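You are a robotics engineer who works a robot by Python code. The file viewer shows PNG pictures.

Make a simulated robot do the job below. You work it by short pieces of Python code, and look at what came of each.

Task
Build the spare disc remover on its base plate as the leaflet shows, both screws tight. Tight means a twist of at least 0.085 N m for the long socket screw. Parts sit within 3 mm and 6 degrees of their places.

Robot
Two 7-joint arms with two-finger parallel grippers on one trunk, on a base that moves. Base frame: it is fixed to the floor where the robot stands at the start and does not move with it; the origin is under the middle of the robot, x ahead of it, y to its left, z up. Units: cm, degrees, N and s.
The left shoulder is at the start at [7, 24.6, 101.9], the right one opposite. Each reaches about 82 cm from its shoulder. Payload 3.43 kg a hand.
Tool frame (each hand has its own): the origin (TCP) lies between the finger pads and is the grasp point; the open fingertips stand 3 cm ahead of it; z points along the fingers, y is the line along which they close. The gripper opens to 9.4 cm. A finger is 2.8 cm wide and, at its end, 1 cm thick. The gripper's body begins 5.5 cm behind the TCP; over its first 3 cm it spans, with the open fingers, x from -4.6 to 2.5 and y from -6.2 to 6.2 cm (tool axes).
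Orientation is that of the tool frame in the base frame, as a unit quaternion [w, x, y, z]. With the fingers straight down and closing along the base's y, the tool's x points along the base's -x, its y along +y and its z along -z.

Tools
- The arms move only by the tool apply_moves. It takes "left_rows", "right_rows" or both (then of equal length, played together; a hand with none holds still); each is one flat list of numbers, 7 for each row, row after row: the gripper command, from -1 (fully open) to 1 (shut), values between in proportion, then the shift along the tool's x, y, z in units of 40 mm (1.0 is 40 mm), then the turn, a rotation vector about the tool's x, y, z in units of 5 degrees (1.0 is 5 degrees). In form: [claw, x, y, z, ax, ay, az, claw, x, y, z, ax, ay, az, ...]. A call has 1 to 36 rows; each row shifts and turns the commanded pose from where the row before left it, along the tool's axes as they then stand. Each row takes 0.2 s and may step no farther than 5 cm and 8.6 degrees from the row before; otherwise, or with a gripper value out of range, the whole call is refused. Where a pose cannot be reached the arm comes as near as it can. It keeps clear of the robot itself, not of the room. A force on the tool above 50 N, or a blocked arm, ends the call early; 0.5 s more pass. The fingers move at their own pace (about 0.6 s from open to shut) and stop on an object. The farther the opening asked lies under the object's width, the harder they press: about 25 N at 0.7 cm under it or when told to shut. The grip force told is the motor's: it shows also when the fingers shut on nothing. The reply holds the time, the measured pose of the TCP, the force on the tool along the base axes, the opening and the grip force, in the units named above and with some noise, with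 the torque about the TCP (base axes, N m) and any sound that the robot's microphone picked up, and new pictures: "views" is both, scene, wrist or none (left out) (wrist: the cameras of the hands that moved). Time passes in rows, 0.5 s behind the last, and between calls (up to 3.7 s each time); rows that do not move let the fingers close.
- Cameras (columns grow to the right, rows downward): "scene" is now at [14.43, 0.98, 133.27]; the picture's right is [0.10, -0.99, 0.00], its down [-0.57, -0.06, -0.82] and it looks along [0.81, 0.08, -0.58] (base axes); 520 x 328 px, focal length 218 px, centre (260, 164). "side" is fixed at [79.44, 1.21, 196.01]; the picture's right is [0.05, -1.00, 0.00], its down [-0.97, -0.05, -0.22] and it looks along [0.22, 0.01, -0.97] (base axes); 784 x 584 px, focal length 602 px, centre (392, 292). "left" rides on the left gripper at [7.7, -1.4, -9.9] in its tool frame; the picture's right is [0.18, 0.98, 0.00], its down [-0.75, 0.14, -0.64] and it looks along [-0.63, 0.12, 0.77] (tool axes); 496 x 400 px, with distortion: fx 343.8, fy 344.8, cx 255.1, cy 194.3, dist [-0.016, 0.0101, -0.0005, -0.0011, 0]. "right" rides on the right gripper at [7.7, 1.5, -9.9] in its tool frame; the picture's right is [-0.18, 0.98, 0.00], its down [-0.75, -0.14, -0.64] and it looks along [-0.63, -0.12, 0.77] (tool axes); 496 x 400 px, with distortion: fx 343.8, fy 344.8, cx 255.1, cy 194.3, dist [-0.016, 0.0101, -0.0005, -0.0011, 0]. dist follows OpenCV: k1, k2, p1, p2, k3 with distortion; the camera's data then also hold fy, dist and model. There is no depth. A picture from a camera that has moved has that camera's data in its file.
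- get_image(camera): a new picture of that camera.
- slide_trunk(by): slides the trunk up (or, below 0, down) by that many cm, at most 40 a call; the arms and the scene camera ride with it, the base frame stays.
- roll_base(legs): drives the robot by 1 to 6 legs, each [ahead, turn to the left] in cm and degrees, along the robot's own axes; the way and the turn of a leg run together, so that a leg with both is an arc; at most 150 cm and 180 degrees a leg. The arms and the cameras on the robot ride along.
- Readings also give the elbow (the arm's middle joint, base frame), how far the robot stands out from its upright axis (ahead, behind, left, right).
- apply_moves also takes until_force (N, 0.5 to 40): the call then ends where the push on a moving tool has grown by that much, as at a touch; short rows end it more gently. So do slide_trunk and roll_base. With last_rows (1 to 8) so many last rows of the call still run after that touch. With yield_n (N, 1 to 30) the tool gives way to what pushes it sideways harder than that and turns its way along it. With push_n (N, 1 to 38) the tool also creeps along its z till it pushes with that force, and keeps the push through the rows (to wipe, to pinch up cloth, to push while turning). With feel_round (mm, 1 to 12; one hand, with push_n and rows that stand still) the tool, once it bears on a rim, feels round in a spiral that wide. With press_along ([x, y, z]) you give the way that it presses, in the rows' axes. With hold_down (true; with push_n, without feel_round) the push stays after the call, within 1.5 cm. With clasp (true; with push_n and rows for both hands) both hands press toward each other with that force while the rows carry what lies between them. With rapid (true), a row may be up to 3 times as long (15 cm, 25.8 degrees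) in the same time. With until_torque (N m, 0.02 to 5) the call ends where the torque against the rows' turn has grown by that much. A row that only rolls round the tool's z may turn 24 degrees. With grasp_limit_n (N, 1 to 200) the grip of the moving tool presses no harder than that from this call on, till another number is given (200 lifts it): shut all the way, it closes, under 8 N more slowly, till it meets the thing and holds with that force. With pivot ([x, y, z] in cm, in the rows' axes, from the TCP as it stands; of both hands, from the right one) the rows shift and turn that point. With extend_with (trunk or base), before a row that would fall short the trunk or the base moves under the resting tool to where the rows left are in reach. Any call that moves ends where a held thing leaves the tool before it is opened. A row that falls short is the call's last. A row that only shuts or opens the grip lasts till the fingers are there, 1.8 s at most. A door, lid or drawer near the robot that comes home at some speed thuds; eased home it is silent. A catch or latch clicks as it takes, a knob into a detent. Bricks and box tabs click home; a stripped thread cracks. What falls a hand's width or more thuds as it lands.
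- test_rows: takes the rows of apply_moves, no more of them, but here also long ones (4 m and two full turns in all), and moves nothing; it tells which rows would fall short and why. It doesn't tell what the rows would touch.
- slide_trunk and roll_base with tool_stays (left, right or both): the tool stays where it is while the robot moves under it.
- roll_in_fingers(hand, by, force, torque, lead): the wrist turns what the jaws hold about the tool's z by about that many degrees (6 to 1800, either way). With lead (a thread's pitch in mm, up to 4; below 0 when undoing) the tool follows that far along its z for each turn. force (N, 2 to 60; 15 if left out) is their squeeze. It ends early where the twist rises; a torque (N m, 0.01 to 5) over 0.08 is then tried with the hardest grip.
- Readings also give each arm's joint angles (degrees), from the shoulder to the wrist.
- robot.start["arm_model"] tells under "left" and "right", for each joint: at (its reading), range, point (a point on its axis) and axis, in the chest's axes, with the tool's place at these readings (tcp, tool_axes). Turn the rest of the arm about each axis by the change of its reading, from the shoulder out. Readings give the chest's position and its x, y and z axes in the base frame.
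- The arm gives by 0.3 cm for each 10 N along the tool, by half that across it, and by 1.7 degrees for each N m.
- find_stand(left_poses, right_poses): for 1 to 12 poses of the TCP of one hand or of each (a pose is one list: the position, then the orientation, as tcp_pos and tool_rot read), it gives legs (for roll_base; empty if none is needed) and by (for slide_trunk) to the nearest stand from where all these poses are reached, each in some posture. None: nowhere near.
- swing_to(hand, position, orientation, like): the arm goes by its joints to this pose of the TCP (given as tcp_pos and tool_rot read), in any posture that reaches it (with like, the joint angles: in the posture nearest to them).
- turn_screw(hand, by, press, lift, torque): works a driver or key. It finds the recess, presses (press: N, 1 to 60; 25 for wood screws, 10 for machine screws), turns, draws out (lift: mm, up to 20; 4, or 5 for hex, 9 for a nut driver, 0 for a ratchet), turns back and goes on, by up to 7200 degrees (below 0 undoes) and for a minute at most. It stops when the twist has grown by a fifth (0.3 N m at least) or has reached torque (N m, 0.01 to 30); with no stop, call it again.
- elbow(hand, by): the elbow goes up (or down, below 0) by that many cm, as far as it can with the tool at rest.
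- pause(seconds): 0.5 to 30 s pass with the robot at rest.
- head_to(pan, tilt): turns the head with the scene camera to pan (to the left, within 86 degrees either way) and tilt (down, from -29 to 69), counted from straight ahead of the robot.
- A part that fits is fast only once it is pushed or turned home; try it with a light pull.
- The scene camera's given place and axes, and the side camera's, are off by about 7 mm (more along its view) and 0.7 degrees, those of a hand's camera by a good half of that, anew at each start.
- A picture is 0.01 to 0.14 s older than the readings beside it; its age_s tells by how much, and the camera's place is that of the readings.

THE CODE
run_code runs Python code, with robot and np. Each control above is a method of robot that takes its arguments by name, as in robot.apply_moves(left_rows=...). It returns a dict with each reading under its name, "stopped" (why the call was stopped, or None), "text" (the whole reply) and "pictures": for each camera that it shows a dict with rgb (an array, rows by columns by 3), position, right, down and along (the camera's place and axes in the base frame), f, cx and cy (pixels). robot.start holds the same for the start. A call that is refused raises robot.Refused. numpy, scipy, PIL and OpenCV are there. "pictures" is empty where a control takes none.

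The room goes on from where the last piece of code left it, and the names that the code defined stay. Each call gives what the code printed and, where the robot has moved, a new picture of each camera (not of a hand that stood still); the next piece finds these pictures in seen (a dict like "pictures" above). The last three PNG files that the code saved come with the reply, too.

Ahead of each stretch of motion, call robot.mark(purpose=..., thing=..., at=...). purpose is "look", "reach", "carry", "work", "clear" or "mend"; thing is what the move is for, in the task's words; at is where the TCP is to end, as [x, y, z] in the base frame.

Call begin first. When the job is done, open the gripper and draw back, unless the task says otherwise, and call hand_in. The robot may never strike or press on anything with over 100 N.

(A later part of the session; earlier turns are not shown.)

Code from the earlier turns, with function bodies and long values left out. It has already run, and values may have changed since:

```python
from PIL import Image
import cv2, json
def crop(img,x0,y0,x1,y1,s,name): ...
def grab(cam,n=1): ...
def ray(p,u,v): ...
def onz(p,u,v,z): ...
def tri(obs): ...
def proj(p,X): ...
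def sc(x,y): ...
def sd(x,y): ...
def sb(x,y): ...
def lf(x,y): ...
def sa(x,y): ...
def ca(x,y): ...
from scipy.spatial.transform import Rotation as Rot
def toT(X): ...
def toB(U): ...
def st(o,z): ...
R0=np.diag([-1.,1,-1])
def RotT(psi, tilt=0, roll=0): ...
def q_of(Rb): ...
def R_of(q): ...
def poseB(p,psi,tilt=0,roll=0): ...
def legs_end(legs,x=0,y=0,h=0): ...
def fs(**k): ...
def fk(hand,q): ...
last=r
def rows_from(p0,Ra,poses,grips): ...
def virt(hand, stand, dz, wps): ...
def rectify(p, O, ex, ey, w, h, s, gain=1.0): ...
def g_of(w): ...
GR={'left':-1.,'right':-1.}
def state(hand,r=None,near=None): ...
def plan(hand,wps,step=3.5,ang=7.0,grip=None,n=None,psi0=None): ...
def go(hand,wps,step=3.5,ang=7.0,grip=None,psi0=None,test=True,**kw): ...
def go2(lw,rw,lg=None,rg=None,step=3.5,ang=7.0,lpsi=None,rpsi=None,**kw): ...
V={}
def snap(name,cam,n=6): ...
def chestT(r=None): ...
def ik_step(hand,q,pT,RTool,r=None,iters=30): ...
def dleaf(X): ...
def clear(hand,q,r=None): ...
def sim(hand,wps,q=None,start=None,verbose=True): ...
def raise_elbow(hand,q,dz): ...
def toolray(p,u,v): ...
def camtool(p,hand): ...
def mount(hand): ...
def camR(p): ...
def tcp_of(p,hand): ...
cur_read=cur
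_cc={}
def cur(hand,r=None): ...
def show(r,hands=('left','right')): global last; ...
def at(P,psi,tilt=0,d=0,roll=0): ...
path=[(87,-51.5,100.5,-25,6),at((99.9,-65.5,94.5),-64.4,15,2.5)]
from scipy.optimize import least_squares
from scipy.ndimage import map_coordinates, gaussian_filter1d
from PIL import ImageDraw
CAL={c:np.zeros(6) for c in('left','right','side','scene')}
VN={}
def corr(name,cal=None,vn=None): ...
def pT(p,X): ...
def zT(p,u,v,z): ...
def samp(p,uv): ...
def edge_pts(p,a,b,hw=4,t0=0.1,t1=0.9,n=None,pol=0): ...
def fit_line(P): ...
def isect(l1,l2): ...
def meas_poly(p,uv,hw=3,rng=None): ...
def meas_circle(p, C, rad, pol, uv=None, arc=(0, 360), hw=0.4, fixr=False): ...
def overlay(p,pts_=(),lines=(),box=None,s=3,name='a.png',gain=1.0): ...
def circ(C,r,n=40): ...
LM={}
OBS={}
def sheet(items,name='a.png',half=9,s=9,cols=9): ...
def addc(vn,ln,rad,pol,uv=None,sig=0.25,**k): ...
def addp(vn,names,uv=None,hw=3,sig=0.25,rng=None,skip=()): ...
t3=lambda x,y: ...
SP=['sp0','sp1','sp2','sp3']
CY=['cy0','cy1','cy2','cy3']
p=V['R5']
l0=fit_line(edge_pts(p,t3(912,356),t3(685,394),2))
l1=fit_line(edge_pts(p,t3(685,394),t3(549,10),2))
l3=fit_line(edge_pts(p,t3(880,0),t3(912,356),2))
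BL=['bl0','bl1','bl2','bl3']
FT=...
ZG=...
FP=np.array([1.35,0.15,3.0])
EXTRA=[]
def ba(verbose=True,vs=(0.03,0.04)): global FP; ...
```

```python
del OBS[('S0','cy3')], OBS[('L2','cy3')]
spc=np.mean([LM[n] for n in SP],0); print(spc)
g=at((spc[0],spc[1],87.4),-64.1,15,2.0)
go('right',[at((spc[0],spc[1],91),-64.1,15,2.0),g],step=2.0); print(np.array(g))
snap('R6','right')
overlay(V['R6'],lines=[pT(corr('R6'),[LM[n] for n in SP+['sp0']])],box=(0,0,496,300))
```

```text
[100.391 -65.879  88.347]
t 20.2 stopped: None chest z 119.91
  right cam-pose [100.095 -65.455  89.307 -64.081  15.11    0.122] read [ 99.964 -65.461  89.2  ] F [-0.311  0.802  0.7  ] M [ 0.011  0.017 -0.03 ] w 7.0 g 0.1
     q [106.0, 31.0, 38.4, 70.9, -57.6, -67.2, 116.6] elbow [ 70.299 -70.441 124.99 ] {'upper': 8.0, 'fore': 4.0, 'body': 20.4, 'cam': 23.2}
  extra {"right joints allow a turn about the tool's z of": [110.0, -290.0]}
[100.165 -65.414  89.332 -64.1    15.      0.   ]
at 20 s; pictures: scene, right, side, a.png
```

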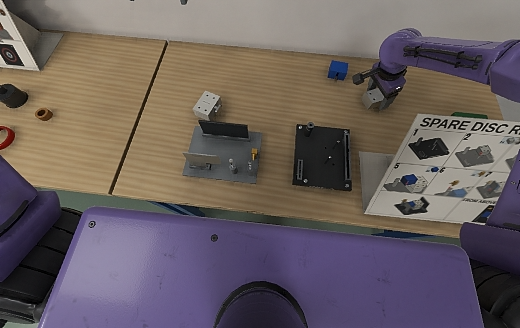

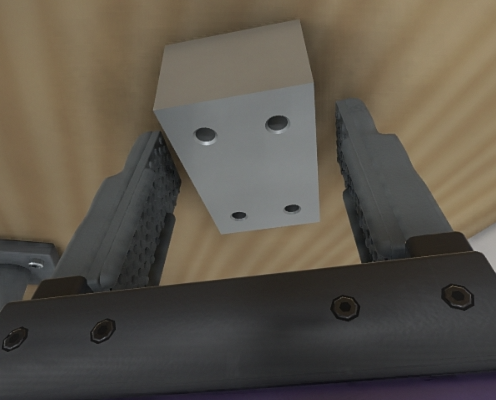

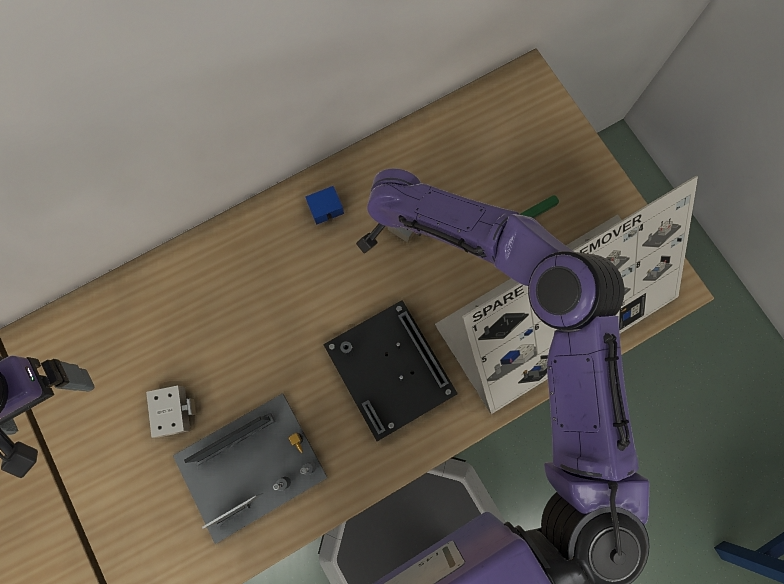

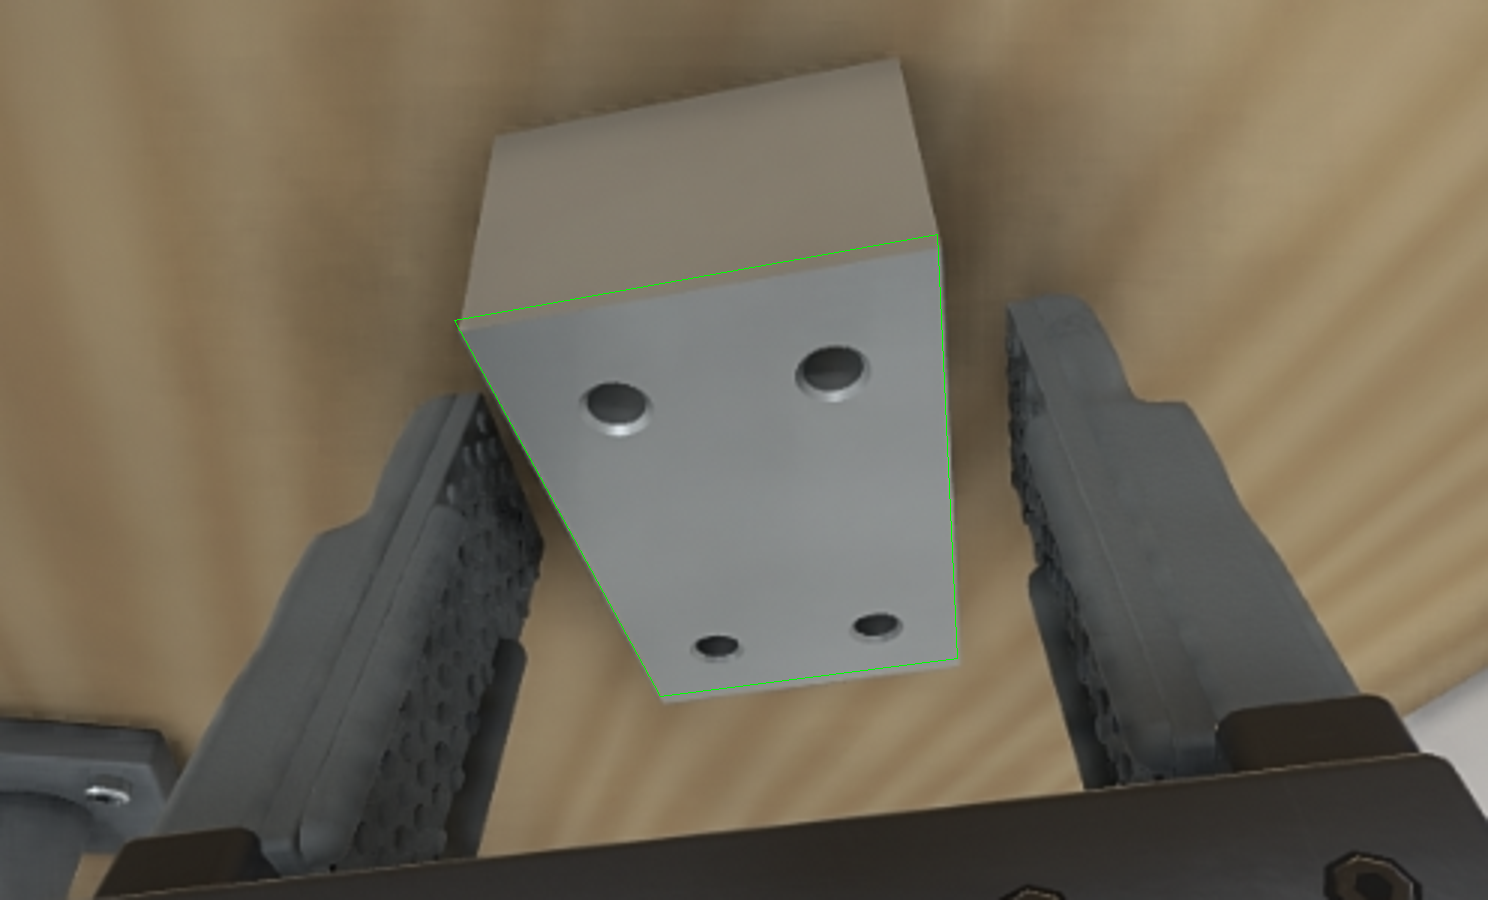

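```python
addp('R6',SP,[t3(959,665),t3(665,703),t3(460,332),t3(939,247)],hw=2)
for i,uv in enumerate([t3(877,627),t3(717,647),t3(616,409),t3(833,373)]): OBS[('R6','sh%d'%i)]=(*uv,.4)
OBS[('R6','kb0')]=(*t3(107,794),.5)
LM['sp2b']=LM['sp2']-[0,0,3];LM['sp3b']=LM['sp3']-[0,0,3]
addp('R6',['sp2b','sp3b','sp3','sp2'],[t3(496,136),t3(899,57),t3(939,247),t3(460,332)],hw=2,skip=('sp2','sp3'),sig=.4)
EXTRA.append(lambda g:np.r_[(g('sp2b')-g('sp2'))[:2],(g('sp3b')-g('sp3'))[:2],g('sp2b')[2]-g('sp3b')[2]]/0.01)
K=SP+['sp2b','pinN','pinF','hN','hF','post']
ba(K); ba(K,vs=(0.08,0.1))
def grip(hand,g,**kw):
    r=robot.apply_moves(**{hand+'_rows':[g,0,0,0,0,0,0]},**kw); GR[hand]=g; show(r,(hand,)); return r
grip('right',1.0)
snap('R7','right');
```

```text
S0 rms 0.15 vn None []
R5 rms 0.14 vn [ 0.009  0.04   0.004 -0.023  0.018 -0.006] []
R3 rms 0.13 vn [-0.049 -0.024 -0.064  0.007  0.009 -0.053] []
R2 rms 0.10 vn [-0.078 -0.024 -0.019  0.03  -0.073 -0.091] []
R4 rms 0.16 vn [ 0.022  0.009  0.014 -0.002  0.006  0.014] []
L1 rms 0.11 vn [ 0.021 -0.001  0.022  0.008  0.013  0.021] []
L2 rms 0.12 vn [-0.005  0.005  0.053 -0.023  0.005  0.002] []
L0 rms 0.31 vn [-0.005 -0.001 -0.006 -0.003 -0.002  0.003] []
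R6 rms 0.09 vn [-0.018 -0.032 -0.006  0.01  -0.018 -0.   ] []
left [-0.364 -0.098  0.467 -0.362  0.008  0.471] +- [0.177 0.221 0.21  0.245 0.232 0.152]
right [ 0.19  -0.197  0.309 -0.46  -0.041 -0.285] +- [0.036 0.072 0.121 0.096 0.121 0.104]
side [ 0.032 -0.246  0.058  0.166  0.033 -0.163] +- [0.343 0.399 0.189 0.205 0.178 0.111]
scene [-0.  0.  0. -0.  0.  0.] +- [0.6 0.6 0.9 0.6 0.6 0.6]
finger [1.337 0.079 2.944]
hF [ 79.701 -48.89   86.342] [0.075 0.058 0.173]
hN [ 74.527 -51.258  86.342] [0.064 0.056 0.173]
pinF [ 79.755 -51.298  91.09 ] [0.07  0.053 0.16 ]
pinN [ 74.533 -48.888  91.09 ] [0.066 0.049 0.161]
post [ 83.751 -43.105  91.934] [0.081 0.059 0.155]
sp0 [104.33  -68.458  88.425] [0.044 0.088 0.12 ]
sp1 [ 99.99  -70.559  88.424] [0.037 0.086 0.12 ]
sp2 [ 96.5   -63.345  88.423] [0.04  0.074 0.12 ]
sp2b [ 96.501 -63.345  85.023] [0.041 0.075 0.129]
sp3 [100.827 -61.246  88.425] [0.044 0.078 0.12 ]
S0 rms 0.15 vn None []
R5 rms 0.12 vn [-0.007  0.059 -0.001 -0.031  0.044 -0.024] []
R3 rms 0.11 vn [-0.137 -0.047 -0.125 -0.094  0.099 -0.045] []
R2 rms 0.09 vn [-0.118 -0.03  -0.066 -0.04  -0.027 -0.108] []
R4 rms 0.11 vn [ 0.061  0.015  0.035  0.004 -0.004  0.04 ] []
L1 rms 0.08 vn [ 0.036  0.012  0.121 -0.01  -0.03   0.079] []
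L2 rms 0.10 vn [ 0.005 -0.009  0.273 -0.072  0.05   0.044] []
L0 rms 0.28 vn [-0.022 -0.005 -0.03  -0.013 -0.007  0.014] []
R6 rms 0.09 vn [-0.011 -0.038 -0.001 -0.    -0.046 -0.028] []
left [-0.266 -0.063  0.27  -0.29  -0.063  0.393] +- [0.201 0.234 0.255 0.279 0.253 0.217]
right [ 0.181 -0.177  0.222 -0.39  -0.008 -0.224] +- [0.045 0.076 0.158 0.144 0.156 0.133]
side [ 0.097 -0.148 -0.076  0.197 -0.015 -0.152] +- [0.376 0.425 0.27  0.217 0.196 0.147]
scene [ 0. -0. -0. -0.  0. -0.] +- [0.6 0.6 0.9 0.6 0.6 0.6]
finger [1.344 0.109 2.965]
hF [ 79.676 -48.832  86.348] [0.095 0.092 0.206]
hN [ 74.492 -51.201  86.348] [0.087 0.092 0.206]
pinF [ 79.714 -51.249  91.132] [0.092 0.088 0.193]
pinN [ 74.495 -48.832  91.132] [0.089 0.086 0.194]
post [ 83.71  -43.055  91.997] [0.104 0.092 0.192]
sp0 [104.328 -68.429  88.449] [0.084 0.127 0.156]
sp1 [ 99.975 -70.531  88.448] [0.075 0.126 0.156]
sp2 [ 96.476 -63.305  88.447] [0.072 0.109 0.156]
sp2b [ 96.477 -63.305  85.028] [0.072 0.11  0.168]
sp3 [100.82  -61.202  88.449] [0.079 0.111 0.156]
t 21.1 stopped: None chest z 119.91
  right cam-pose [100.099 -65.469  89.308 -64.119  15.063   0.136] read [ 99.961 -65.483  89.2  ] F [0.413 0.447 0.1  ] M [-0.067  0.044 -0.02 ] w 4.77 g 25.2
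     q [106.0, 31.0, 38.4, 70.8, -57.5, -67.2, 116.5] elbow [ 70.299 -70.441 124.99 ] {'upper': 8.0, 'fore': 4.0, 'body': 20.4, 'cam': 23.2}
  extra {'left_mean force': [0.05, 0.29, 0.2], 'right_mean force': [-0.18, -0.02, 0.29], "right joints allow a turn about the tool's z of": [110.0, -290.0]}
at 21 s; pictures: scene, right, side
```

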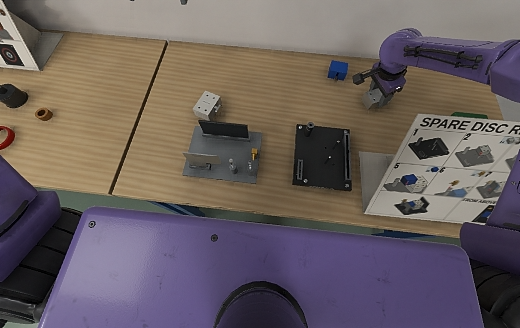

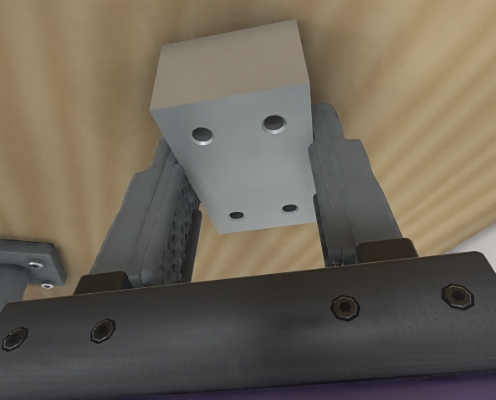

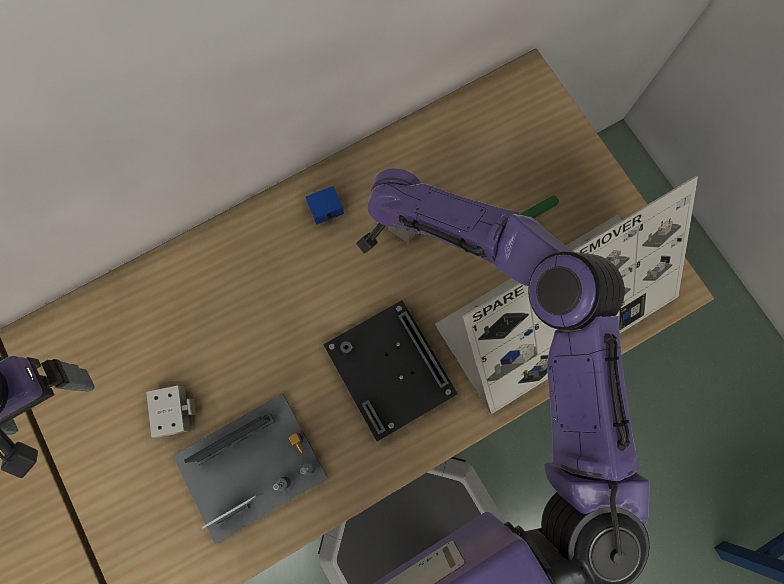

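```python
def fit_pose(p,model,uv,x0,w=None):
    model=np.array(model,float);uv=np.array(uv,float)
    f=lambda x:((pT(p,x[:3]+model@Rot.from_euler('ZYX',x[3:],degrees=True).as_matrix().T)-uv)*(1 if w is None else np.array(w)[:,None])).ravel()
    o=least_squares(f,np.array(x0,float)); return o.x,np.sqrt((o.fun**2).mean())
def Tm(p,Rm): T=np.eye(4);T[:3,:3]=Rm;T[:3,3]=p;return T
def T_obj(x): return Tm(x[:3],Rot.from_euler('ZYX',x[3:],degrees=True).as_matrix())
def T_tool(s): s=list(s)+[0]*(6-len(s)); return Tm(s[:3],RotT(*s[3:]))
def s_of(T,near=0):
    psi,a,b=Rot.from_matrix(T[:3,:3]@R0.T).as_euler('ZYX',degrees=True); psi+=360*round((near-psi)/360); return np.r_[T[:3,3],psi,-a,b]
def x_of(T): return np.r_[T[:3,3],Rot.from_matrix(T[:3,:3]).as_euler('ZYX',degrees=True)]
def fit_edges(p,edges,x0,hws=(4,2,1.2),prior=None,draw=None):
    # edges: list of (a,b,t0,t1) in object frame
    x=np.array(x0,float); X=lambda x,a:x[:3]+np.array(a,float)@Rot.from_euler('ZYX',x[3:],degrees=True).as_matrix().T
    for hw in hws:
        E=[edge_pts(p,*pT(p,X(x,[e[0],e[1]])),hw,*(e[2:4] or (0.08,0.92))) for e in edges]
        def f(x):
            R=[]
            for e,P_ in zip(edges,E):
                a,b=pT(p,X(x,[e[0],e[1]]));d=(b-a)/np.linalg.norm(b-a);R.append((P_-a)@np.array([-d[1],d[0]]))
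            if prior is not None: R.append(np.repeat((x-np.array(x0))/np.array(prior)*0.1,100))
            return np.concatenate(R)
        o=least_squares(f,x,loss='cauchy',f_scale=0.5);x=o.x
    if draw: overlay(p,lines=[pT(p,X(x,[e[0],e[1]])) for e in edges],box=(0,0,496,300),name=draw)
    return x,float(np.median(np.abs(o.fun[:sum(len(a) for a in E)])))
a_,b_,h_=4.01,2.41,3.4
SPE=[((-a_,-b_,0),(-a_,b_,0)),((-a_,-b_,h_),(-a_,b_,h_)),((-a_,-b_,0),(-a_,-b_,h_)),((-a_,b_,0),(-a_,b_,h_)),((a_,-b_,h_),(a_,b_,h_)),((-a_,-b_,h_),(a_,-b_,h_)),((-a_,b_,h_),(a_,b_,h_),0.02,0.25)]
x,e=fit_edges(corr('R7'),SPE,[100.4,-65.88,85.03,-64.1,0,0]);print(x,e)
HOLD=np.linalg.inv(T_tool(state('right')))@T_obj(x)
PC=(LM['pinN']+LM['pinF'])/2;print(PC)
def tool_for(x,near=0): return s_of(T_obj(np.array(x,float))@np.linalg.inv(HOLD),near)
s0=state('right')
path=[s0+[-0.5,0.3,5,0,0,0],(88,-52.5,99,-28,15,0),tool_for([PC[0],PC[1],94.6,0,0,0])]
sim('right',path+[tool_for([PC[0],PC[1],86.35,0,0,0])])
robot.mark(purpose="carry",thing="spacer block",at=list(toB(tool_for([PC[0],PC[1],86.35,0,0,0])[:3])))
go('right',path,step=3)
snap('R8','right')
x,e=fit_edges(corr('R8'),SPE,x_of(T_tool(state('right'))@HOLD));print(x,e)
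p=corr('R8');overlay(p,lines=[pT(p,circ(LM[n],r_)) for n,r_ in [('pinN',.29),('post',1),('bBL',.49),('bBR',.49)]],box=(0,0,496,300))
```

```text
[100.331 -65.905  85.083 -64.035  -0.002   0.183] 0.09892763536846749
[ 77.104 -50.04   91.132]
[ 99.599 -65.169  94.308 -64.119  15.063   0.136] q [113.  33.  38.  76. -55. -72. 118.] elbow [ 69.3 -71.4 127.6] {'upper': 11.1, 'fore': 6.9, 'body': 17.6, 'cam': 20.6} min 4.9 err 0.0000
(88, -52.5, 99, -28, 15, 0) q [128.  38.  42. 113. -66. -70. 113.] elbow [ 65.3 -73.5 133.1] {'upper': 17.5, 'fore': 5.9, 'body': 6.5, 'cam': 11.9} min 5.7 err 0.0000
[ 76.612 -50.044  98.825  -0.035  15.061  -0.054] q [135.  49.  40. 139. -78. -69. 103.] elbow [ 61.2 -78.  132.6] {'upper': 19.3, 'fore': 5.6, 'body': 2.5, 'cam': 10.4} min 2.4 err 0.0000
[ 76.612 -50.044  90.575  -0.035  15.061  -0.054] q [120.  44.  37. 135. -97. -62. 111.] elbow [ 65.3 -76.2 129. ] {'upper': 14.1, 'fore': 1.1, 'body': 3.3, 'cam': 8.8} min 1.1 err 0.0000
t 24.3 stopped: None chest z 119.94
  right cam-pose [ 76.594 -50.107  98.692  -0.077  14.877  -0.108] read [ 76.583 -49.982  98.79 ] F [ 0.134  0.75  -3.8  ] M [-0.053  0.047 -0.01 ] w 4.77 g 25.1
     q [134.3, 49.1, 40.8, 138.7, -77.6, -69.6, 103.1] elbow [ 61.615 -77.887 132.6  ] {'upper': 19.2, 'fore': 5.7, 'body': 2.7, 'cam': 10.6}
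  extra {"right joints allow a turn about the tool's z of": [70.0, -280.0]}
[ 77.064 -50.103  94.468  -0.022   0.219  -0.051] 0.10138042260126827
at 24 s; pictures: scene, right, side, a.png
```

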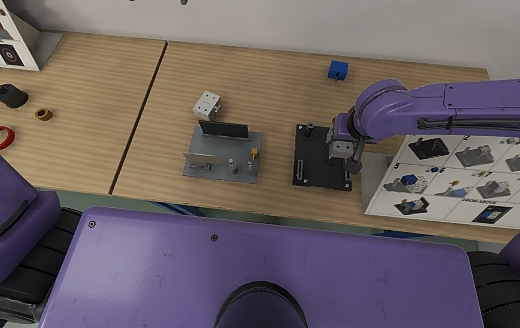

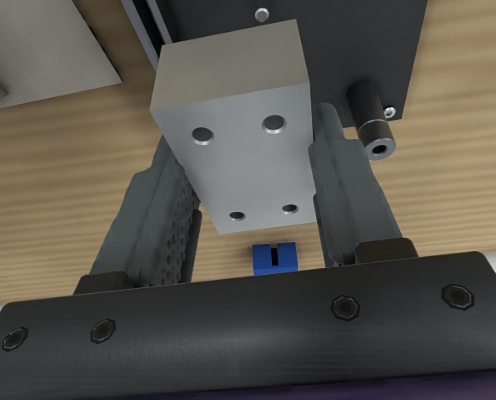

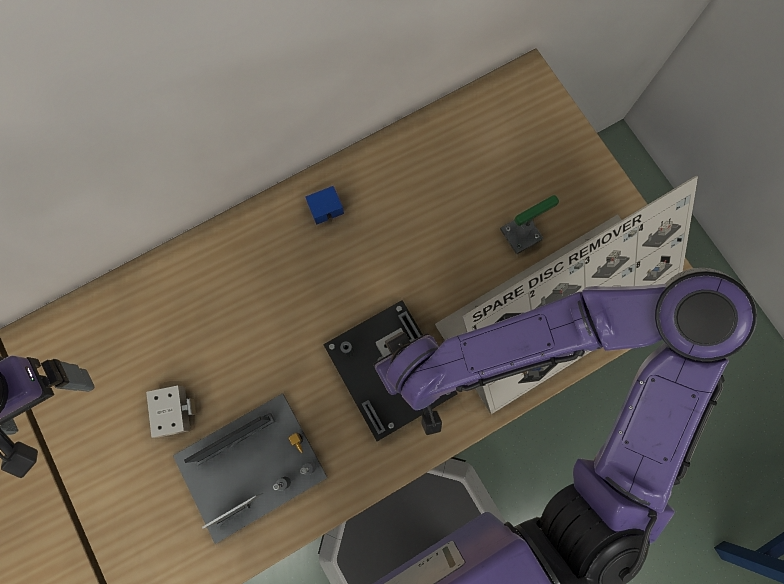

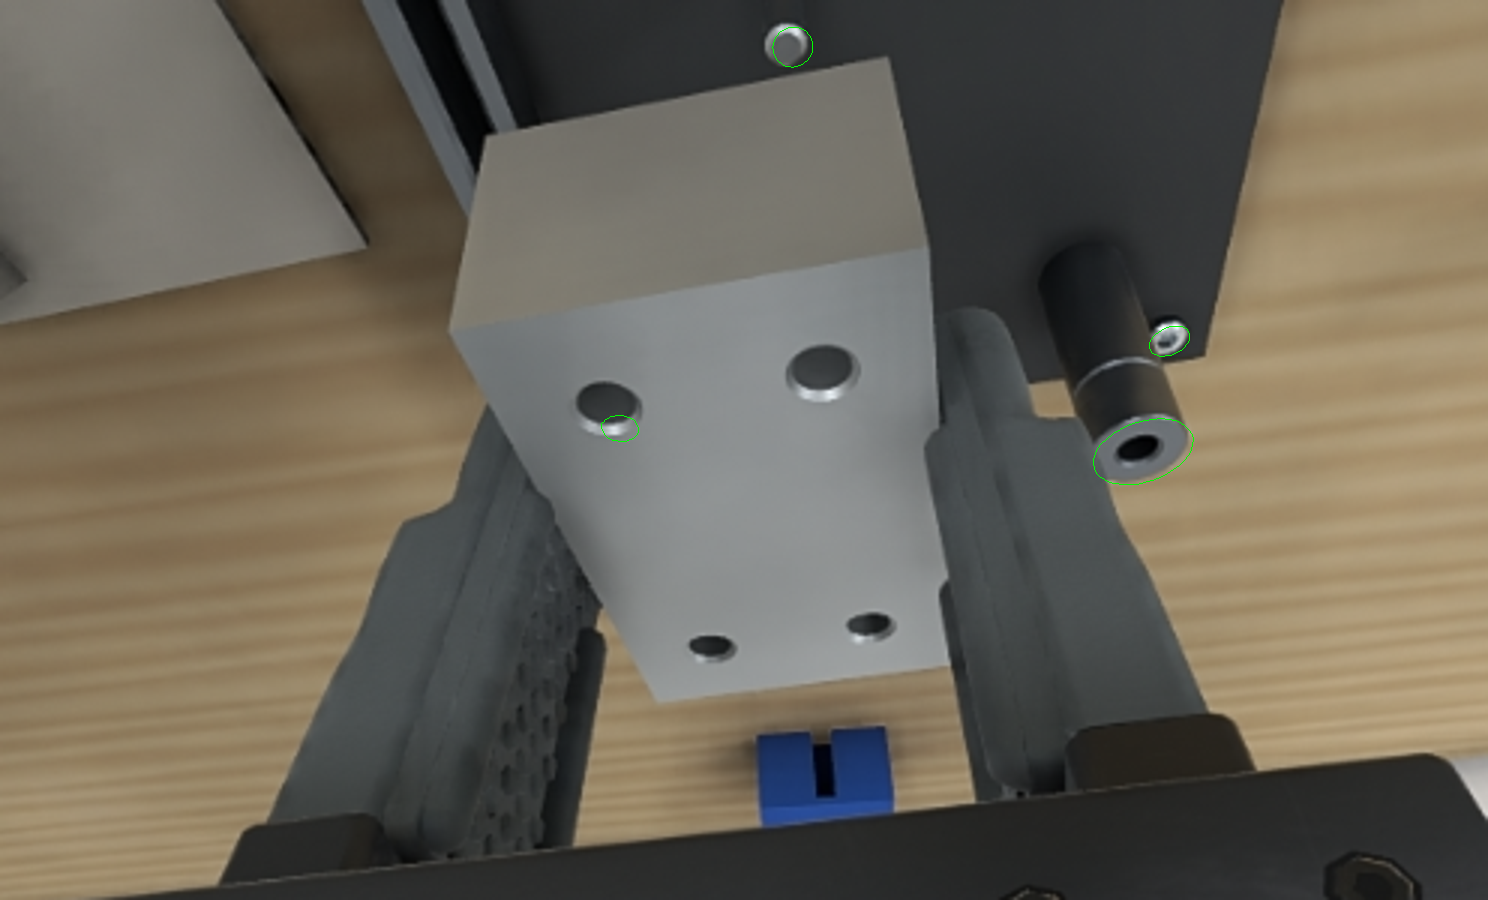

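```python
addc('R8','pinN',.29,-1,t3(787,44),hw=.25);addc('R8','post',1.0,0,t3(1140,449),hw=.12);addc('R8','bBL',.49,-1,t3(1168,338),hw=.2)
OBS[('R8','pBL')]=(*t3(1205,355),.5)
ba(['pinN','pinF','hN','hF','post'],vs=(0.06,0.07))
c,e=tri([(corr('S0'),*sa(131,626)),(corr('R3'),146,47.5),(corr('R2'),181,141)]);print(toT(c),e)
LO=toT(c)+[0.2,0.1,0.1];Ley=np.array([60.9,LO[1],85.4])-LO;Ll=np.linalg.norm(Ley);Ley/=Ll
x,e=fit_edges(corr('R8'),SPE,x);print(x,e)
PC=(LM['pinN']+LM['pinF'])/2;print(PC, np.degrees(np.arctan2(*(LM['pinF']-LM['pinN'])[[1,0]]))+np.degrees(np.arctan2(2.4,5.2)))
HOLD=np.linalg.inv(T_tool(state('right')))@T_obj(x)
sim('right',[tool_for([PC[0],PC[1],86.35,0,0,0])])
```

```text
R8 pinN [ 74.443 -48.927  91.132] 0.303
R8 post [ 83.556 -43.131  91.997] 0.985
R8 bBL [ 85.815 -40.871  86.725] 0.449
S0 rms 0.16 vn None []
R5 rms 0.13 vn [ 0.005  0.054 -0.001 -0.026  0.038 -0.018] []
R3 rms 0.12 vn [-0.113 -0.038 -0.127 -0.02   0.101 -0.06 ] []
R2 rms 0.09 vn [-0.109 -0.039 -0.049  0.016 -0.013 -0.128] []
R4 rms 0.14 vn [ 0.013  0.005  0.029  0.027  0.026 -0.014] []
L1 rms 0.10 vn [ 0.035  0.012  0.089 -0.001 -0.013  0.055] []
L2 rms 0.11 vn [ 0.004 -0.007  0.176 -0.036  0.033  0.018] []
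L0 rms 0.30 vn [-0.016 -0.004 -0.02  -0.008 -0.004  0.007] []
R6 rms 0.09 vn [-0.02  -0.031 -0.001  0.006 -0.024 -0.012] []
R8 rms 0.13 vn [ 0.038  0.002  0.003 -0.032 -0.052  0.049] []
left [-0.326 -0.075  0.356 -0.321 -0.05   0.428] +- [0.19  0.228 0.236 0.264 0.244 0.193]
right [ 0.206 -0.209  0.313 -0.459 -0.096 -0.268] +- [0.04  0.071 0.122 0.124 0.135 0.12 ]
side [ 0.074 -0.253 -0.023  0.16   0.018 -0.169] +- [0.362 0.411 0.231 0.211 0.188 0.132]
scene [-0. -0.  0. -0. -0.  0.] +- [0.6 0.6 0.9 0.6 0.6 0.6]
finger [1.338 0.084 2.964]
hF [ 79.701 -48.901  86.277] [0.08  0.062 0.15 ]
hN [ 74.52  -51.272  86.277] [0.074 0.06  0.15 ]
pinF [ 79.725 -51.303  91.093] [0.079 0.055 0.145]
pinN [ 74.516 -48.904  91.094] [0.077 0.052 0.145]
post [ 83.753 -43.106  91.865] [0.087 0.063 0.134]
[ 76.155 -59.55  111.74 ] [0.05, 0.07, 0.02]
[ 77.147 -50.089  94.41   -0.143   0.139  -0.143] 0.10212563425532652
[ 77.121 -50.104  91.094] 0.0538543872250834
[ 76.558 -50.134  90.63    0.028  15.016   0.04 ] q [120.  45.  37. 135. -98. -63. 110.] elbow [ 65.2 -76.4 128.9] {'upper': 14.4, 'fore': 1.6, 'body': 3.3, 'cam': 9.2} min 1.6 err 0.0000
at 24 s; pictures: none, as the robot has not moved
```

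```python
r=go('right',[tool_for([PC[0],PC[1],92.2,0,0,0]),tool_for([PC[0],PC[1],86.1,0,0,0])],step=0.7,until_force=8)
snap('R9','right')
x,e=fit_edges(corr('R9'),SPE,x_of(T_tool(state('right'))@HOLD),draw='a.png');print(x,e)
```

```text
t 28.6 stopped: stopped in row 13 (right hand): the force on the tool changed by as much as was asked; the commanded pose now lies on the row's line, as far along as the tool got chest z 119.92
  right cam-pose [ 76.656 -50.082  90.787  -0.1    14.92   -0.006] read [ 76.639 -50.115  90.55 ] F [ 1.218 -3.791 -1.4  ] M [-0.013 -0.111  0.02 ] w 4.77 g 25.2
     q [120.5, 44.1, 37.3, 134.8, -97.0, -62.5, 111.0] elbow [ 65.309 -76.161 129.08 ] {'upper': 14.4, 'fore': 1.7, 'body': 3.4, 'cam': 9.4}
  extra {"right joints allow a turn about the tool's z of": [60.0, -350.0], 'stopped in row 13 (right hand)': "the force on the tool changed by as much as was asked; the commanded pose now lies on the row's line, as far along as the tool got"}
[ 77.201 -50.083  86.495  -0.117   0.098   0.029] 0.09924971295660022
at 29 s; pictures: scene, right, side, a.png
```

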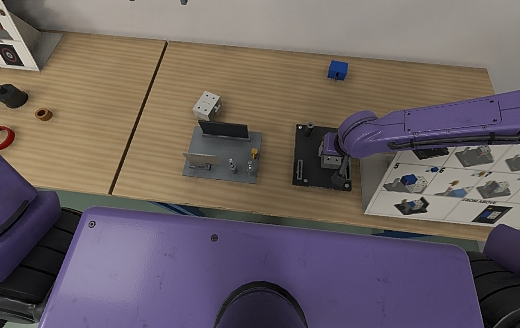

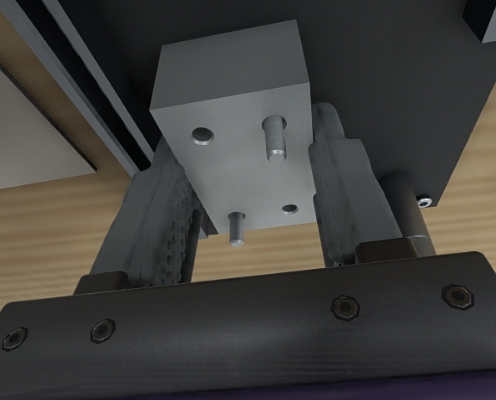

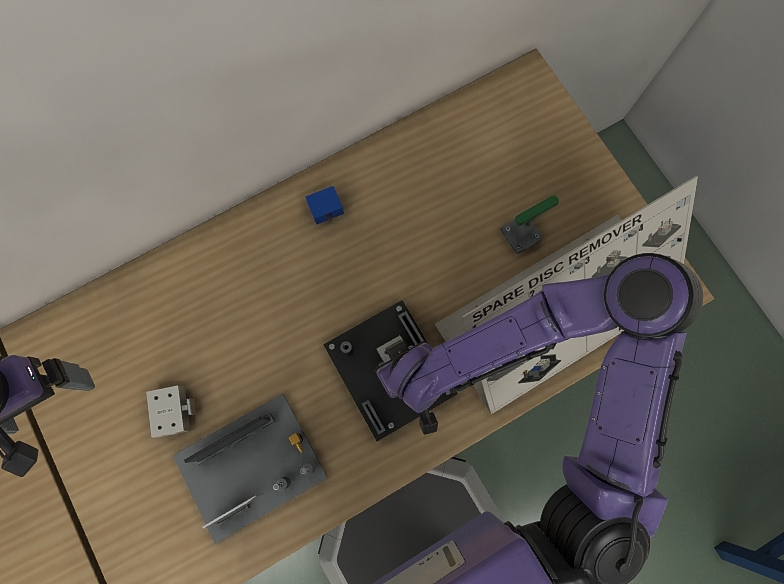

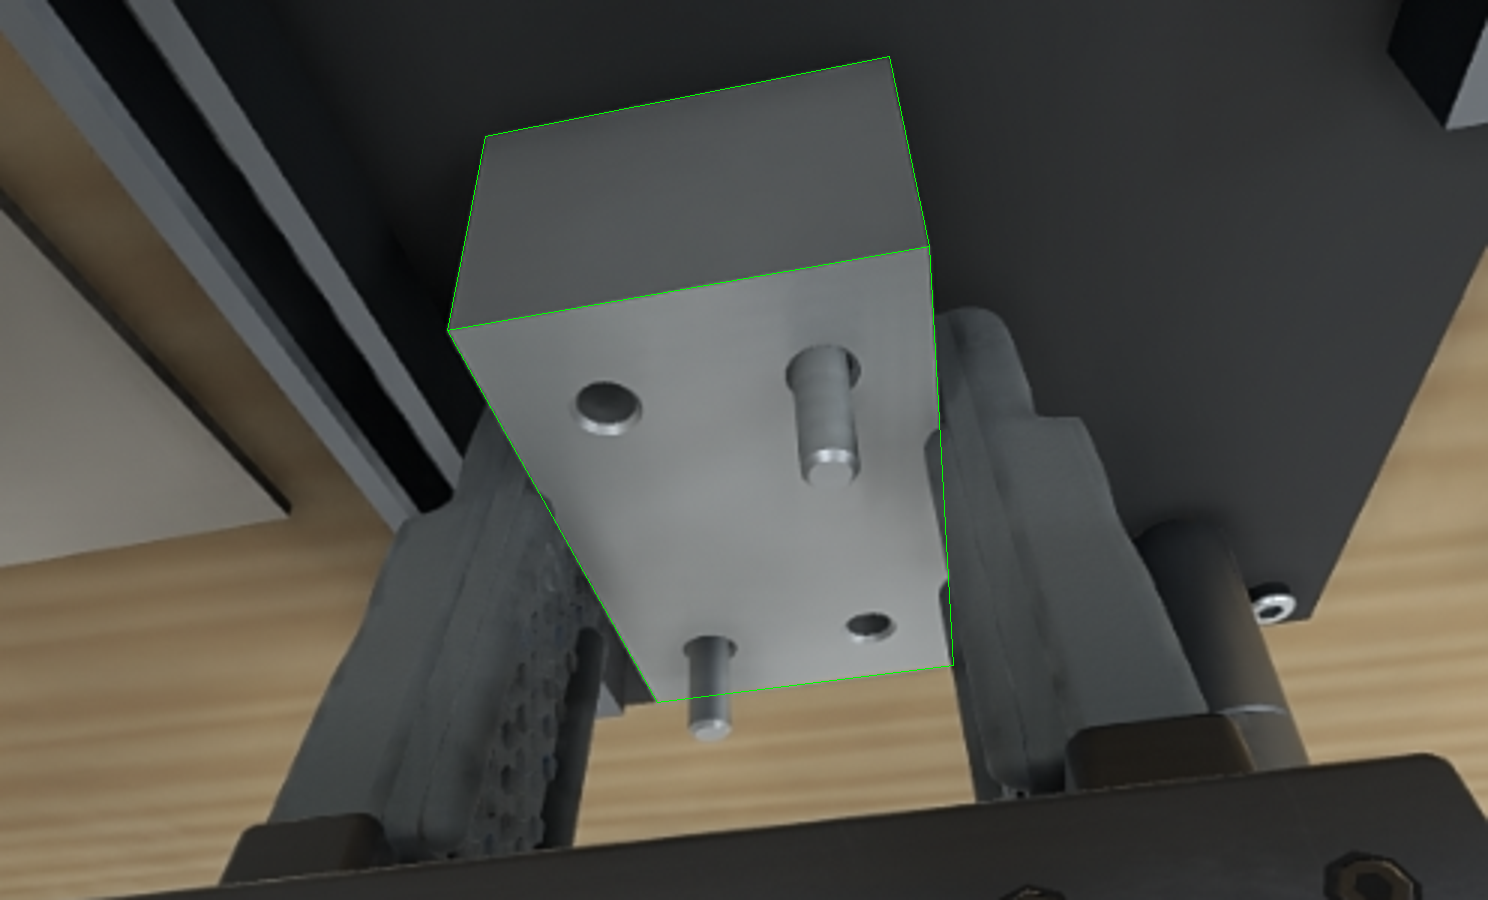

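```python
p=corr('R9')
for hole,uv in [((-2.6,1.2),t3(830,472)),((2.6,-1.2),t3(711,731))]:
    c=(T_obj(x)@np.array([*hole,3.4,1]))[:3]
    o=least_squares(lambda h:pT(p,c+[0,0,h[0]])[0]-uv,[1.4]);print('pin stands out',o.x,o.fun)
# key geometry
for nm,a,b,c_ in [('end L',sb(1130,259)[1:],(70,119),None),('end R',sb(1341,141)[1:],(11,127.5),(48,179))]:
    ob=[(corr('S0'),*a),(corr('R3'),*b)]+([(corr('R2'),*c_)] if c_ else []);q,e=tri(ob);print(nm,toT(q),e)
print([LM[k] for k in('kb0','kb1','kb2','kb3')])
KS=np.mean([LM[k] for k in('kb0','kb1','kb2','kb3')],0)
o=least_squares(lambda h:pT(corr('R5'),[KS[0],KS[1],h[0]])[0]-t3(101,724),[92]);print('tube top',o.x,o.fun)
print({k:LM[k] for k in['cy0','cy1','cy2','ch0','ch1','ch2','ch3']})
overlay(V['R3'],box=(0,55,120,145),s=10,name='a.png',gain=1.3)
overlay(V['L2'],box=(165,0,285,110),s=8,name='b.png',gain=1.2)
overlay(V['S0'],box=(135,372,215,445),s=12,name='c.png',gain=1.3)
```

```text
pin stands out [1.37] [ 0.869 -0.091]
pin stands out [1.365] [ 0.244 -0.003]
end L [ 87.347 -79.103  97.374] [0.12, 0.12]
end R [ 87.011 -87.57   98.173] [0.06, 0.08, 0.04]
[array([ 89.073, -81.127,  86.32 ]), array([ 85.079, -85.131,  86.321]), array([ 85.047, -81.11 ,  86.321]), array([ 89.01 , -85.107,  86.321])]
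tube top [91.049] [-0.015 -0.006]
{'cy0': array([94.999, -8.726, 88.551]), 'cy1': array([ 93.266, -14.106,  88.552]), 'cy2': array([ 85.399, -11.54 ,  88.552]), 'ch0': array([93.137, -9.79 , 88.551]), 'ch1': array([ 92.379, -12.1  ,  88.552]), 'ch2': array([ 87.431, -10.477,  88.552]), 'ch3': array([88.202, -8.184, 88.55 ])}
at 29 s; pictures: a.png, b.png, c.png
```

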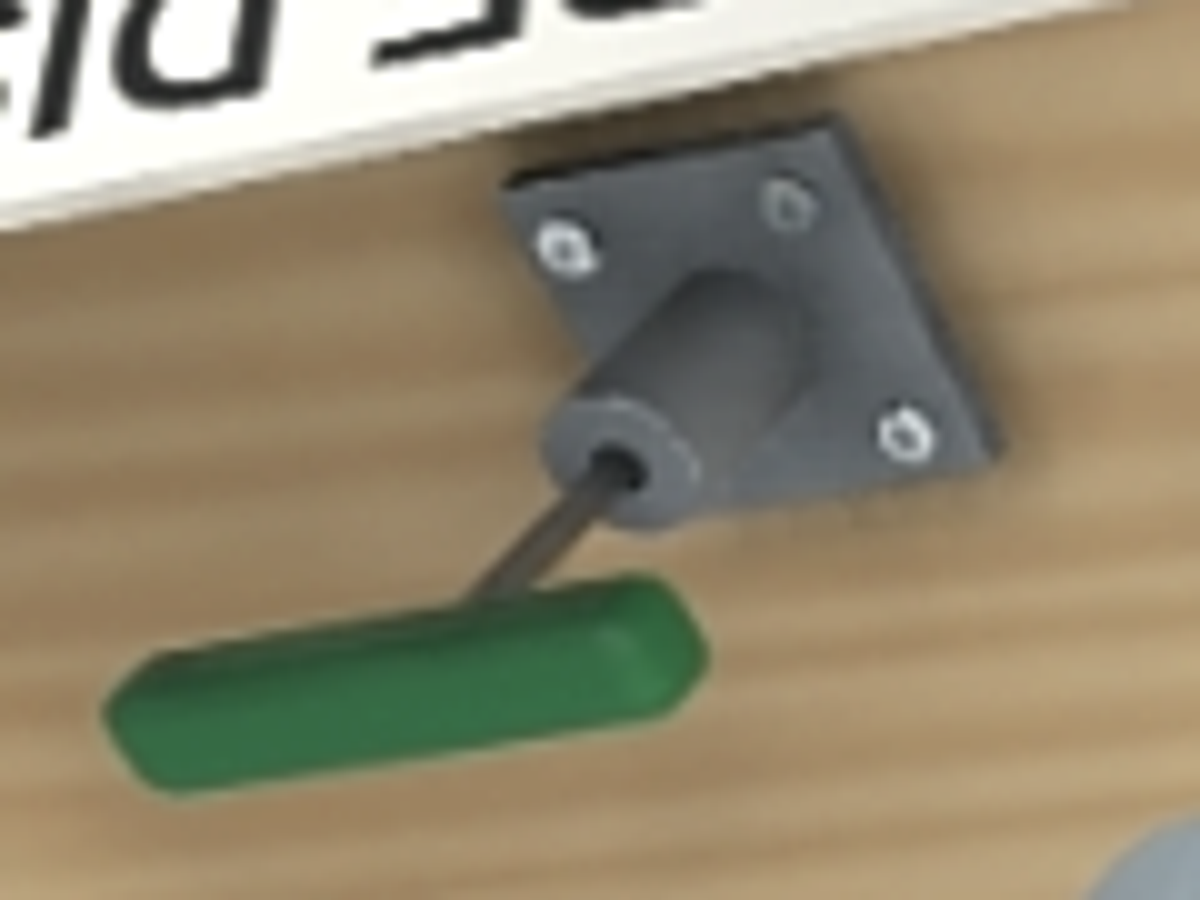

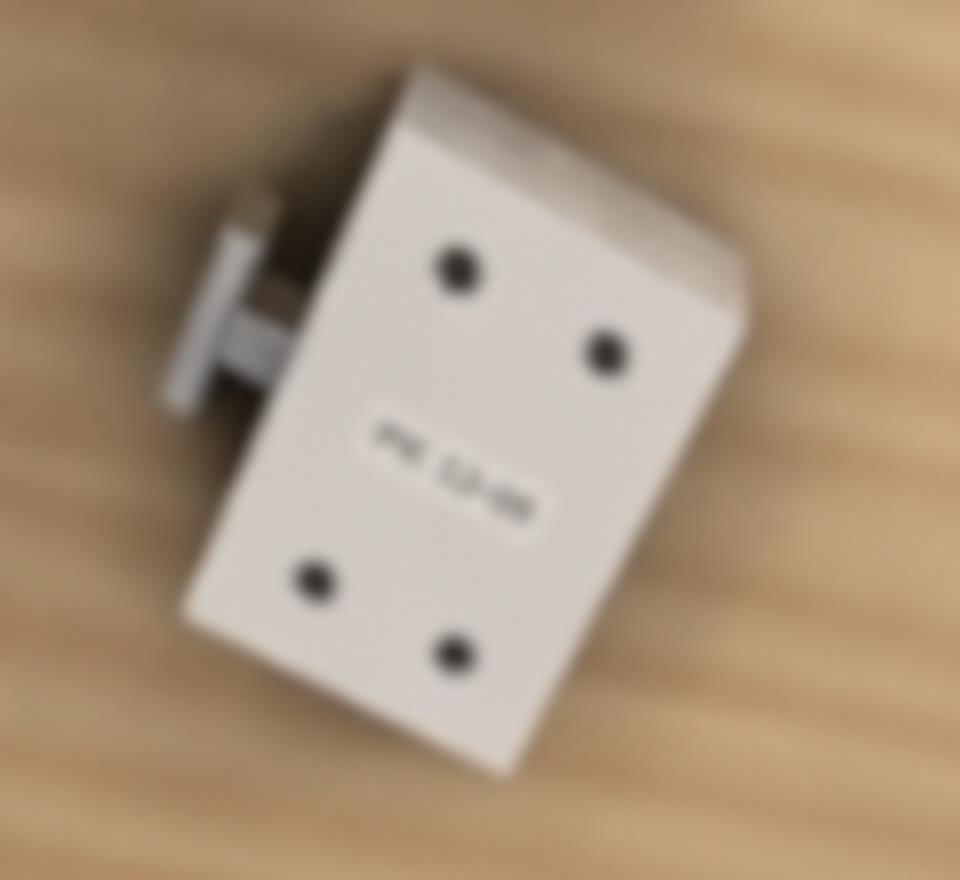

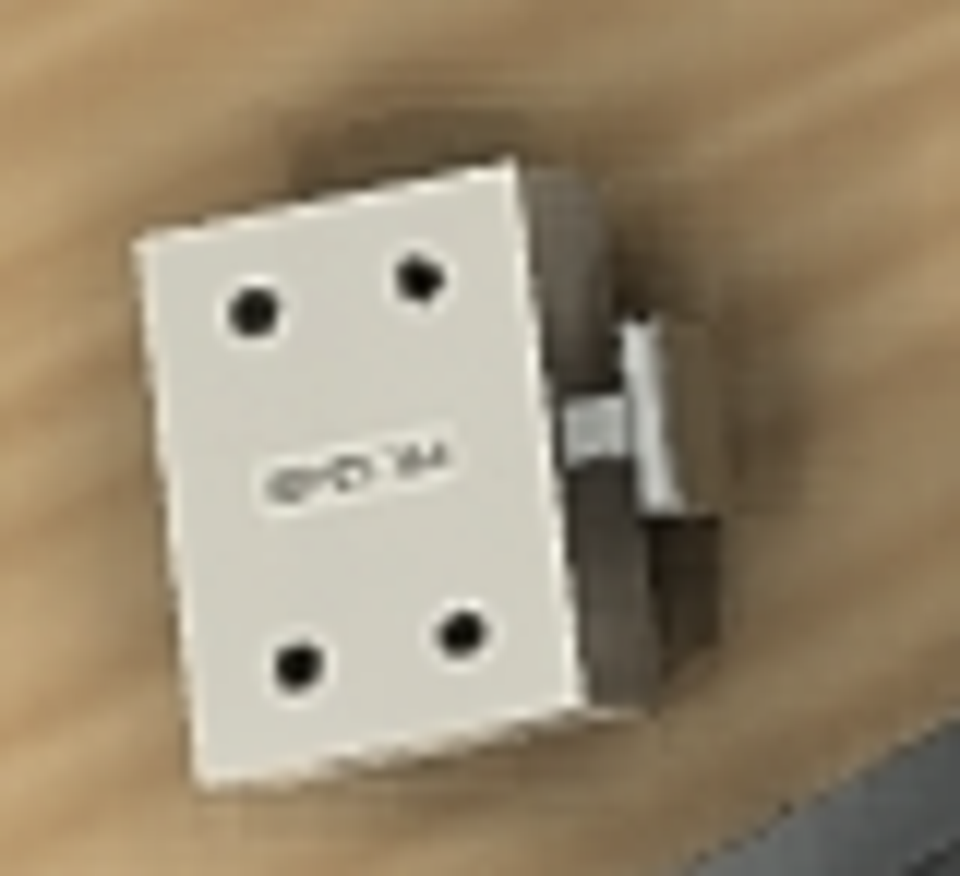

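```python
s0=state('right')
for sg in (1,-1):
    print(sg)
    path=[s0+[0,0,8,0,0,0],(90,-54,103,sg*30,6),(90,-68,106,sg*75,0),(87.05,-83.1,106,sg*90),(87.05,-83.1,99,sg*90),(87.05,-83.1,107,sg*90),(87,-55,110,sg*90),(79.7,-48.9,107,sg*90),(74.5,-51.3,107,sg*90)]
    sim('right',path)
cc=np.mean([LM['ch%d'%i] for i in range(4)],0);print(cc)
sim('left',[(cc[0],cc[1],98,71.8),(cc[0],cc[1],89.5,71.8),(cc[0],cc[1],99,71.8),(88,-30,101,0),(77.1,-50.1,100,-90),(77.1,-50.1,94,-90),(77.1,-50.1,102,-90),(69.15,-27.2,102,-90),(69.15,-27.2,96,-90),(69.15,-22.2,96,-90),(69.4,-12.2,97,-90)])
```

```text
1
[ 76.656 -50.082  98.787  -0.1    14.92   -0.006] q [135.  49.  40. 139. -78. -69. 103.] elbow [ 61.4 -78.  132.7] {'upper': 19.7, 'fore': 6.1, 'body': 2.9, 'cam': 11.0} min 2.4 err 0.0000
(90, -54, 103, 30, 6) q [124.  46.  51. 104. -49. -80.  40.] elbow [ 64.2 -76.7 130.6] {'upper': 16.3, 'fore': 9.2, 'body': 11.0, 'cam': 2.7} min 1.6 err 0.0000
(90, -68, 106, 75, 0) q [ 124.   62.   55.   95.  -43. -102.  -14.] elbow [ 59.5 -81.7 127.4] {'upper': 17.0, 'fore': 9.8, 'body': 6.7, 'cam': 8.8} min 2.8 err 0.0000
(87.05, -83.1, 106, 90) q [ 125.   77.   57.   87.  -46. -112.  -45.] elbow [ 53.6 -85.2 123.7] {'upper': 19.7, 'fore': 8.1, 'body': 4.2, 'cam': 8.2} min 4.2 err 0.0000
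(87.05, -83.1, 99, 90) q [118.  77.  54.  88. -54. -98. -51.] elbow [ 53.8 -85.2 122.4] {'upper': 18.8, 'fore': 2.8, 'body': 4.8, 'cam': 7.0} min 2.8 err 0.0000
(87.05, -83.1, 107, 90) q [ 126.   77.   57.   87.  -45. -114.  -44.] elbow [ 53.6 -85.1 123.9] {'upper': 19.8, 'fore': 8.8, 'body': 4.2, 'cam': 8.7} min 4.0 err 0.0000
(87, -55, 110, 90) q [ 127.   50.   60.  104.  -36. -102.  -10.] elbow [ 62.6 -78.  131. ] {'upper': 17.6, 'fore': 13.7, 'body': 5.9, 'cam': 10.6} min 4.3 err 0.0000
(79.7, -48.9, 107, 90) q [128.  48.  60. 121. -41. -94.   2.] elbow [ 62.8 -77.4 131.7] {'upper': 18.0, 'fore': 11.4, 'body': 8.1, 'cam': 4.4} min 4.4 err 0.0000
(74.5, -51.3, 107, 90) q [133.  58.  58. 133. -41. -96.   6.] elbow [ 59.  -80.7 130.6] {'upper': 19.5, 'fore': 11.1, 'body': 5.7, 'cam': 4.9} min 4.0 err 0.0000
-1
[ 76.656 -50.082  98.787  -0.1    14.92   -0.006] q [135.  49.  40. 139. -78. -69. 103.] elbow [ 61.4 -78.  132.7] {'upper': 19.7, 'fore': 6.1, 'body': 2.9, 'cam': 11.0} min 2.4 err 0.0000
(90, -54, 103, -30, 6) q [130.  39.  43. 103. -47. -78. 101.] elbow [ 64.8 -74.  133.6] {'upper': 18.5, 'fore': 10.1, 'body': 7.6, 'cam': 11.1} min 2.5 err 0.0000
(90, -68, 106, -75, 0) q [142.  50.  29.  95. -35. -86. 124.] elbow [ 59.4 -78.9 133.6] {'upper': 21.4, 'fore': 12.1, 'body': 6.7, 'cam': 11.8} min 6.7 err 0.0000
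(87.05, -83.1, 106, -90) q [152.  65.  17.  87. -39. -95. 124.] elbow [ 53.8 -83.4 130. ] {'upper': 22.9, 'fore': 10.1, 'body': 4.2, 'cam': 11.2} min 4.2 err 0.0000
(87.05, -83.1, 99, -90) q [143.  67.  18.  88. -45. -84. 120.] elbow [ 55.  -83.7 128.1] {'upper': 20.8, 'fore': 4.6, 'body': 4.8, 'cam': 10.3} min 4.2 err 0.0000
(87.05, -83.1, 107, -90) q [153.  65.  18.  87. -37. -97. 124.] elbow [ 53.7 -83.3 130.3] {'upper': 23.2, 'fore': 10.9, 'body': 4.2, 'cam': 11.6} min 4.2 err 0.0000
(87, -55, 110, -90) q [147.  36.  33. 104. -26. -82. 152.] elbow [ 60.6 -73.3 138.9] {'upper': 23.3, 'fore': 15.4, 'body': 5.5, 'cam': 18.0} min 4.3 err 0.0000
(79.7, -48.9, 107, -90) q [150.  33.  35. 121. -30. -72. 163.] elbow [ 59.8 -71.7 140.6] {'upper': 24.2, 'fore': 13.0, 'body': 6.1, 'cam': 18.6} min 3.6 err 0.0000
(74.5, -51.3, 107, -90) q [159.  40.  30. 133. -33. -72. 166.] elbow [ 55.7 -74.9 140.7] {'upper': 25.2, 'fore': 11.6, 'body': 3.6, 'cam': 15.7} min 3.6 err 0.0000
[ 90.287 -10.138  88.551]
(np.float64(90.2873915403984), np.float64(-10.137577019119838), 98, 71.8) q [139.  -9.  -3.  97.  26. -50.  78.] elbow [ 65.5 -12.3 139.6] {'upper': 49.6, 'fore': 45.8, 'body': 48.8, 'cam': 40.4} min 40.4 err 0.0000
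(np.float64(90.2873915403984), np.float64(-10.137577019119838), 89.5, 71.8) q [127.  -8.  -3.  93.  24. -40.  75.] elbow [ 69.3 -12.1 134.6] {'upper': 47.0, 'fore': 44.6, 'body': 50.0, 'cam': 41.7} min 40.5 err 0.0000
(np.float64(90.2873915403984), np.float64(-10.137577019119838), 99, 71.8) q [140.  -9.  -3.  97.  26. -51.  79.] elbow [ 65.1 -12.3 140.1] {'upper': 49.9, 'fore': 46.0, 'body': 48.8, 'cam': 40.3} min 40.3 err 0.0000
(88, -30, 101, 0) q [141. -15.  23.  89.  11. -58.  45.] elbow [ 64.1 -16.8 139.6] {'upper': 46.3, 'fore': 27.9, 'body': 24.7, 'cam': 25.7} min 24.7 err 0.0000
(77.1, -50.1, 100, -90) q [125. -23.  56.  76. -19. -71.   3.] elbow [ 66.5 -21.7 133.4] {'upper': 38.6, 'fore': 7.0, 'body': 4.8, 'cam': 15.9} min 4.8 err 0.0000
(77.1, -50.1, 94, -90) q [114. -23.  56.  74. -32. -69.   7.] elbow [ 68.8 -21.7 128.8] {'upper': 36.1, 'fore': 4.6, 'body': 4.7, 'cam': 16.0} min 4.6 err 0.0000
(77.1, -50.1, 102, -90) q [122. -19.  62.  76. -25. -78.   9.] elbow [ 67.8 -20.1 132.8] {'upper': 39.4, 'fore': 8.3, 'body': 4.8, 'cam': 15.9} min 4.7 err 0.0000
(69.15, -27.2, 102, -90) q [140.  20.  53. 132. -42. -61.  10.] elbow [ 63.6  -0.3 140.3] {'upper': 54.1, 'fore': 29.5, 'body': 27.7, 'cam': 39.6} min 6.5 err 0.0000
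(69.15, -27.2, 96, -90) q [134.  14.  47. 131. -54. -51.  13.] elbow [ 66.4  -3.2 138.3] {'upper': 54.0, 'fore': 28.4, 'body': 27.6, 'cam': 39.1} min 27.6 err 0.0000
(69.15, -22.2, 96, -90) q [137.  23.  40. 137. -58. -51.   9.] elbow [ 64.6   1.4 138.4] {'upper': 54.1, 'fore': 33.3, 'body': 32.6, 'cam': 44.0} min 29.3 err 0.0000
(69.4, -12.2, 97, -90) q [149.  44.  22. 143. -62. -58.  -5.] elbow [ 57.6  11.2 137. ] {'upper': 54.1, 'fore': 43.1, 'body': 42.6, 'cam': 54.0} min 34.3 err 0.0000
at 29 s; pictures: none, as the robot has not moved
```

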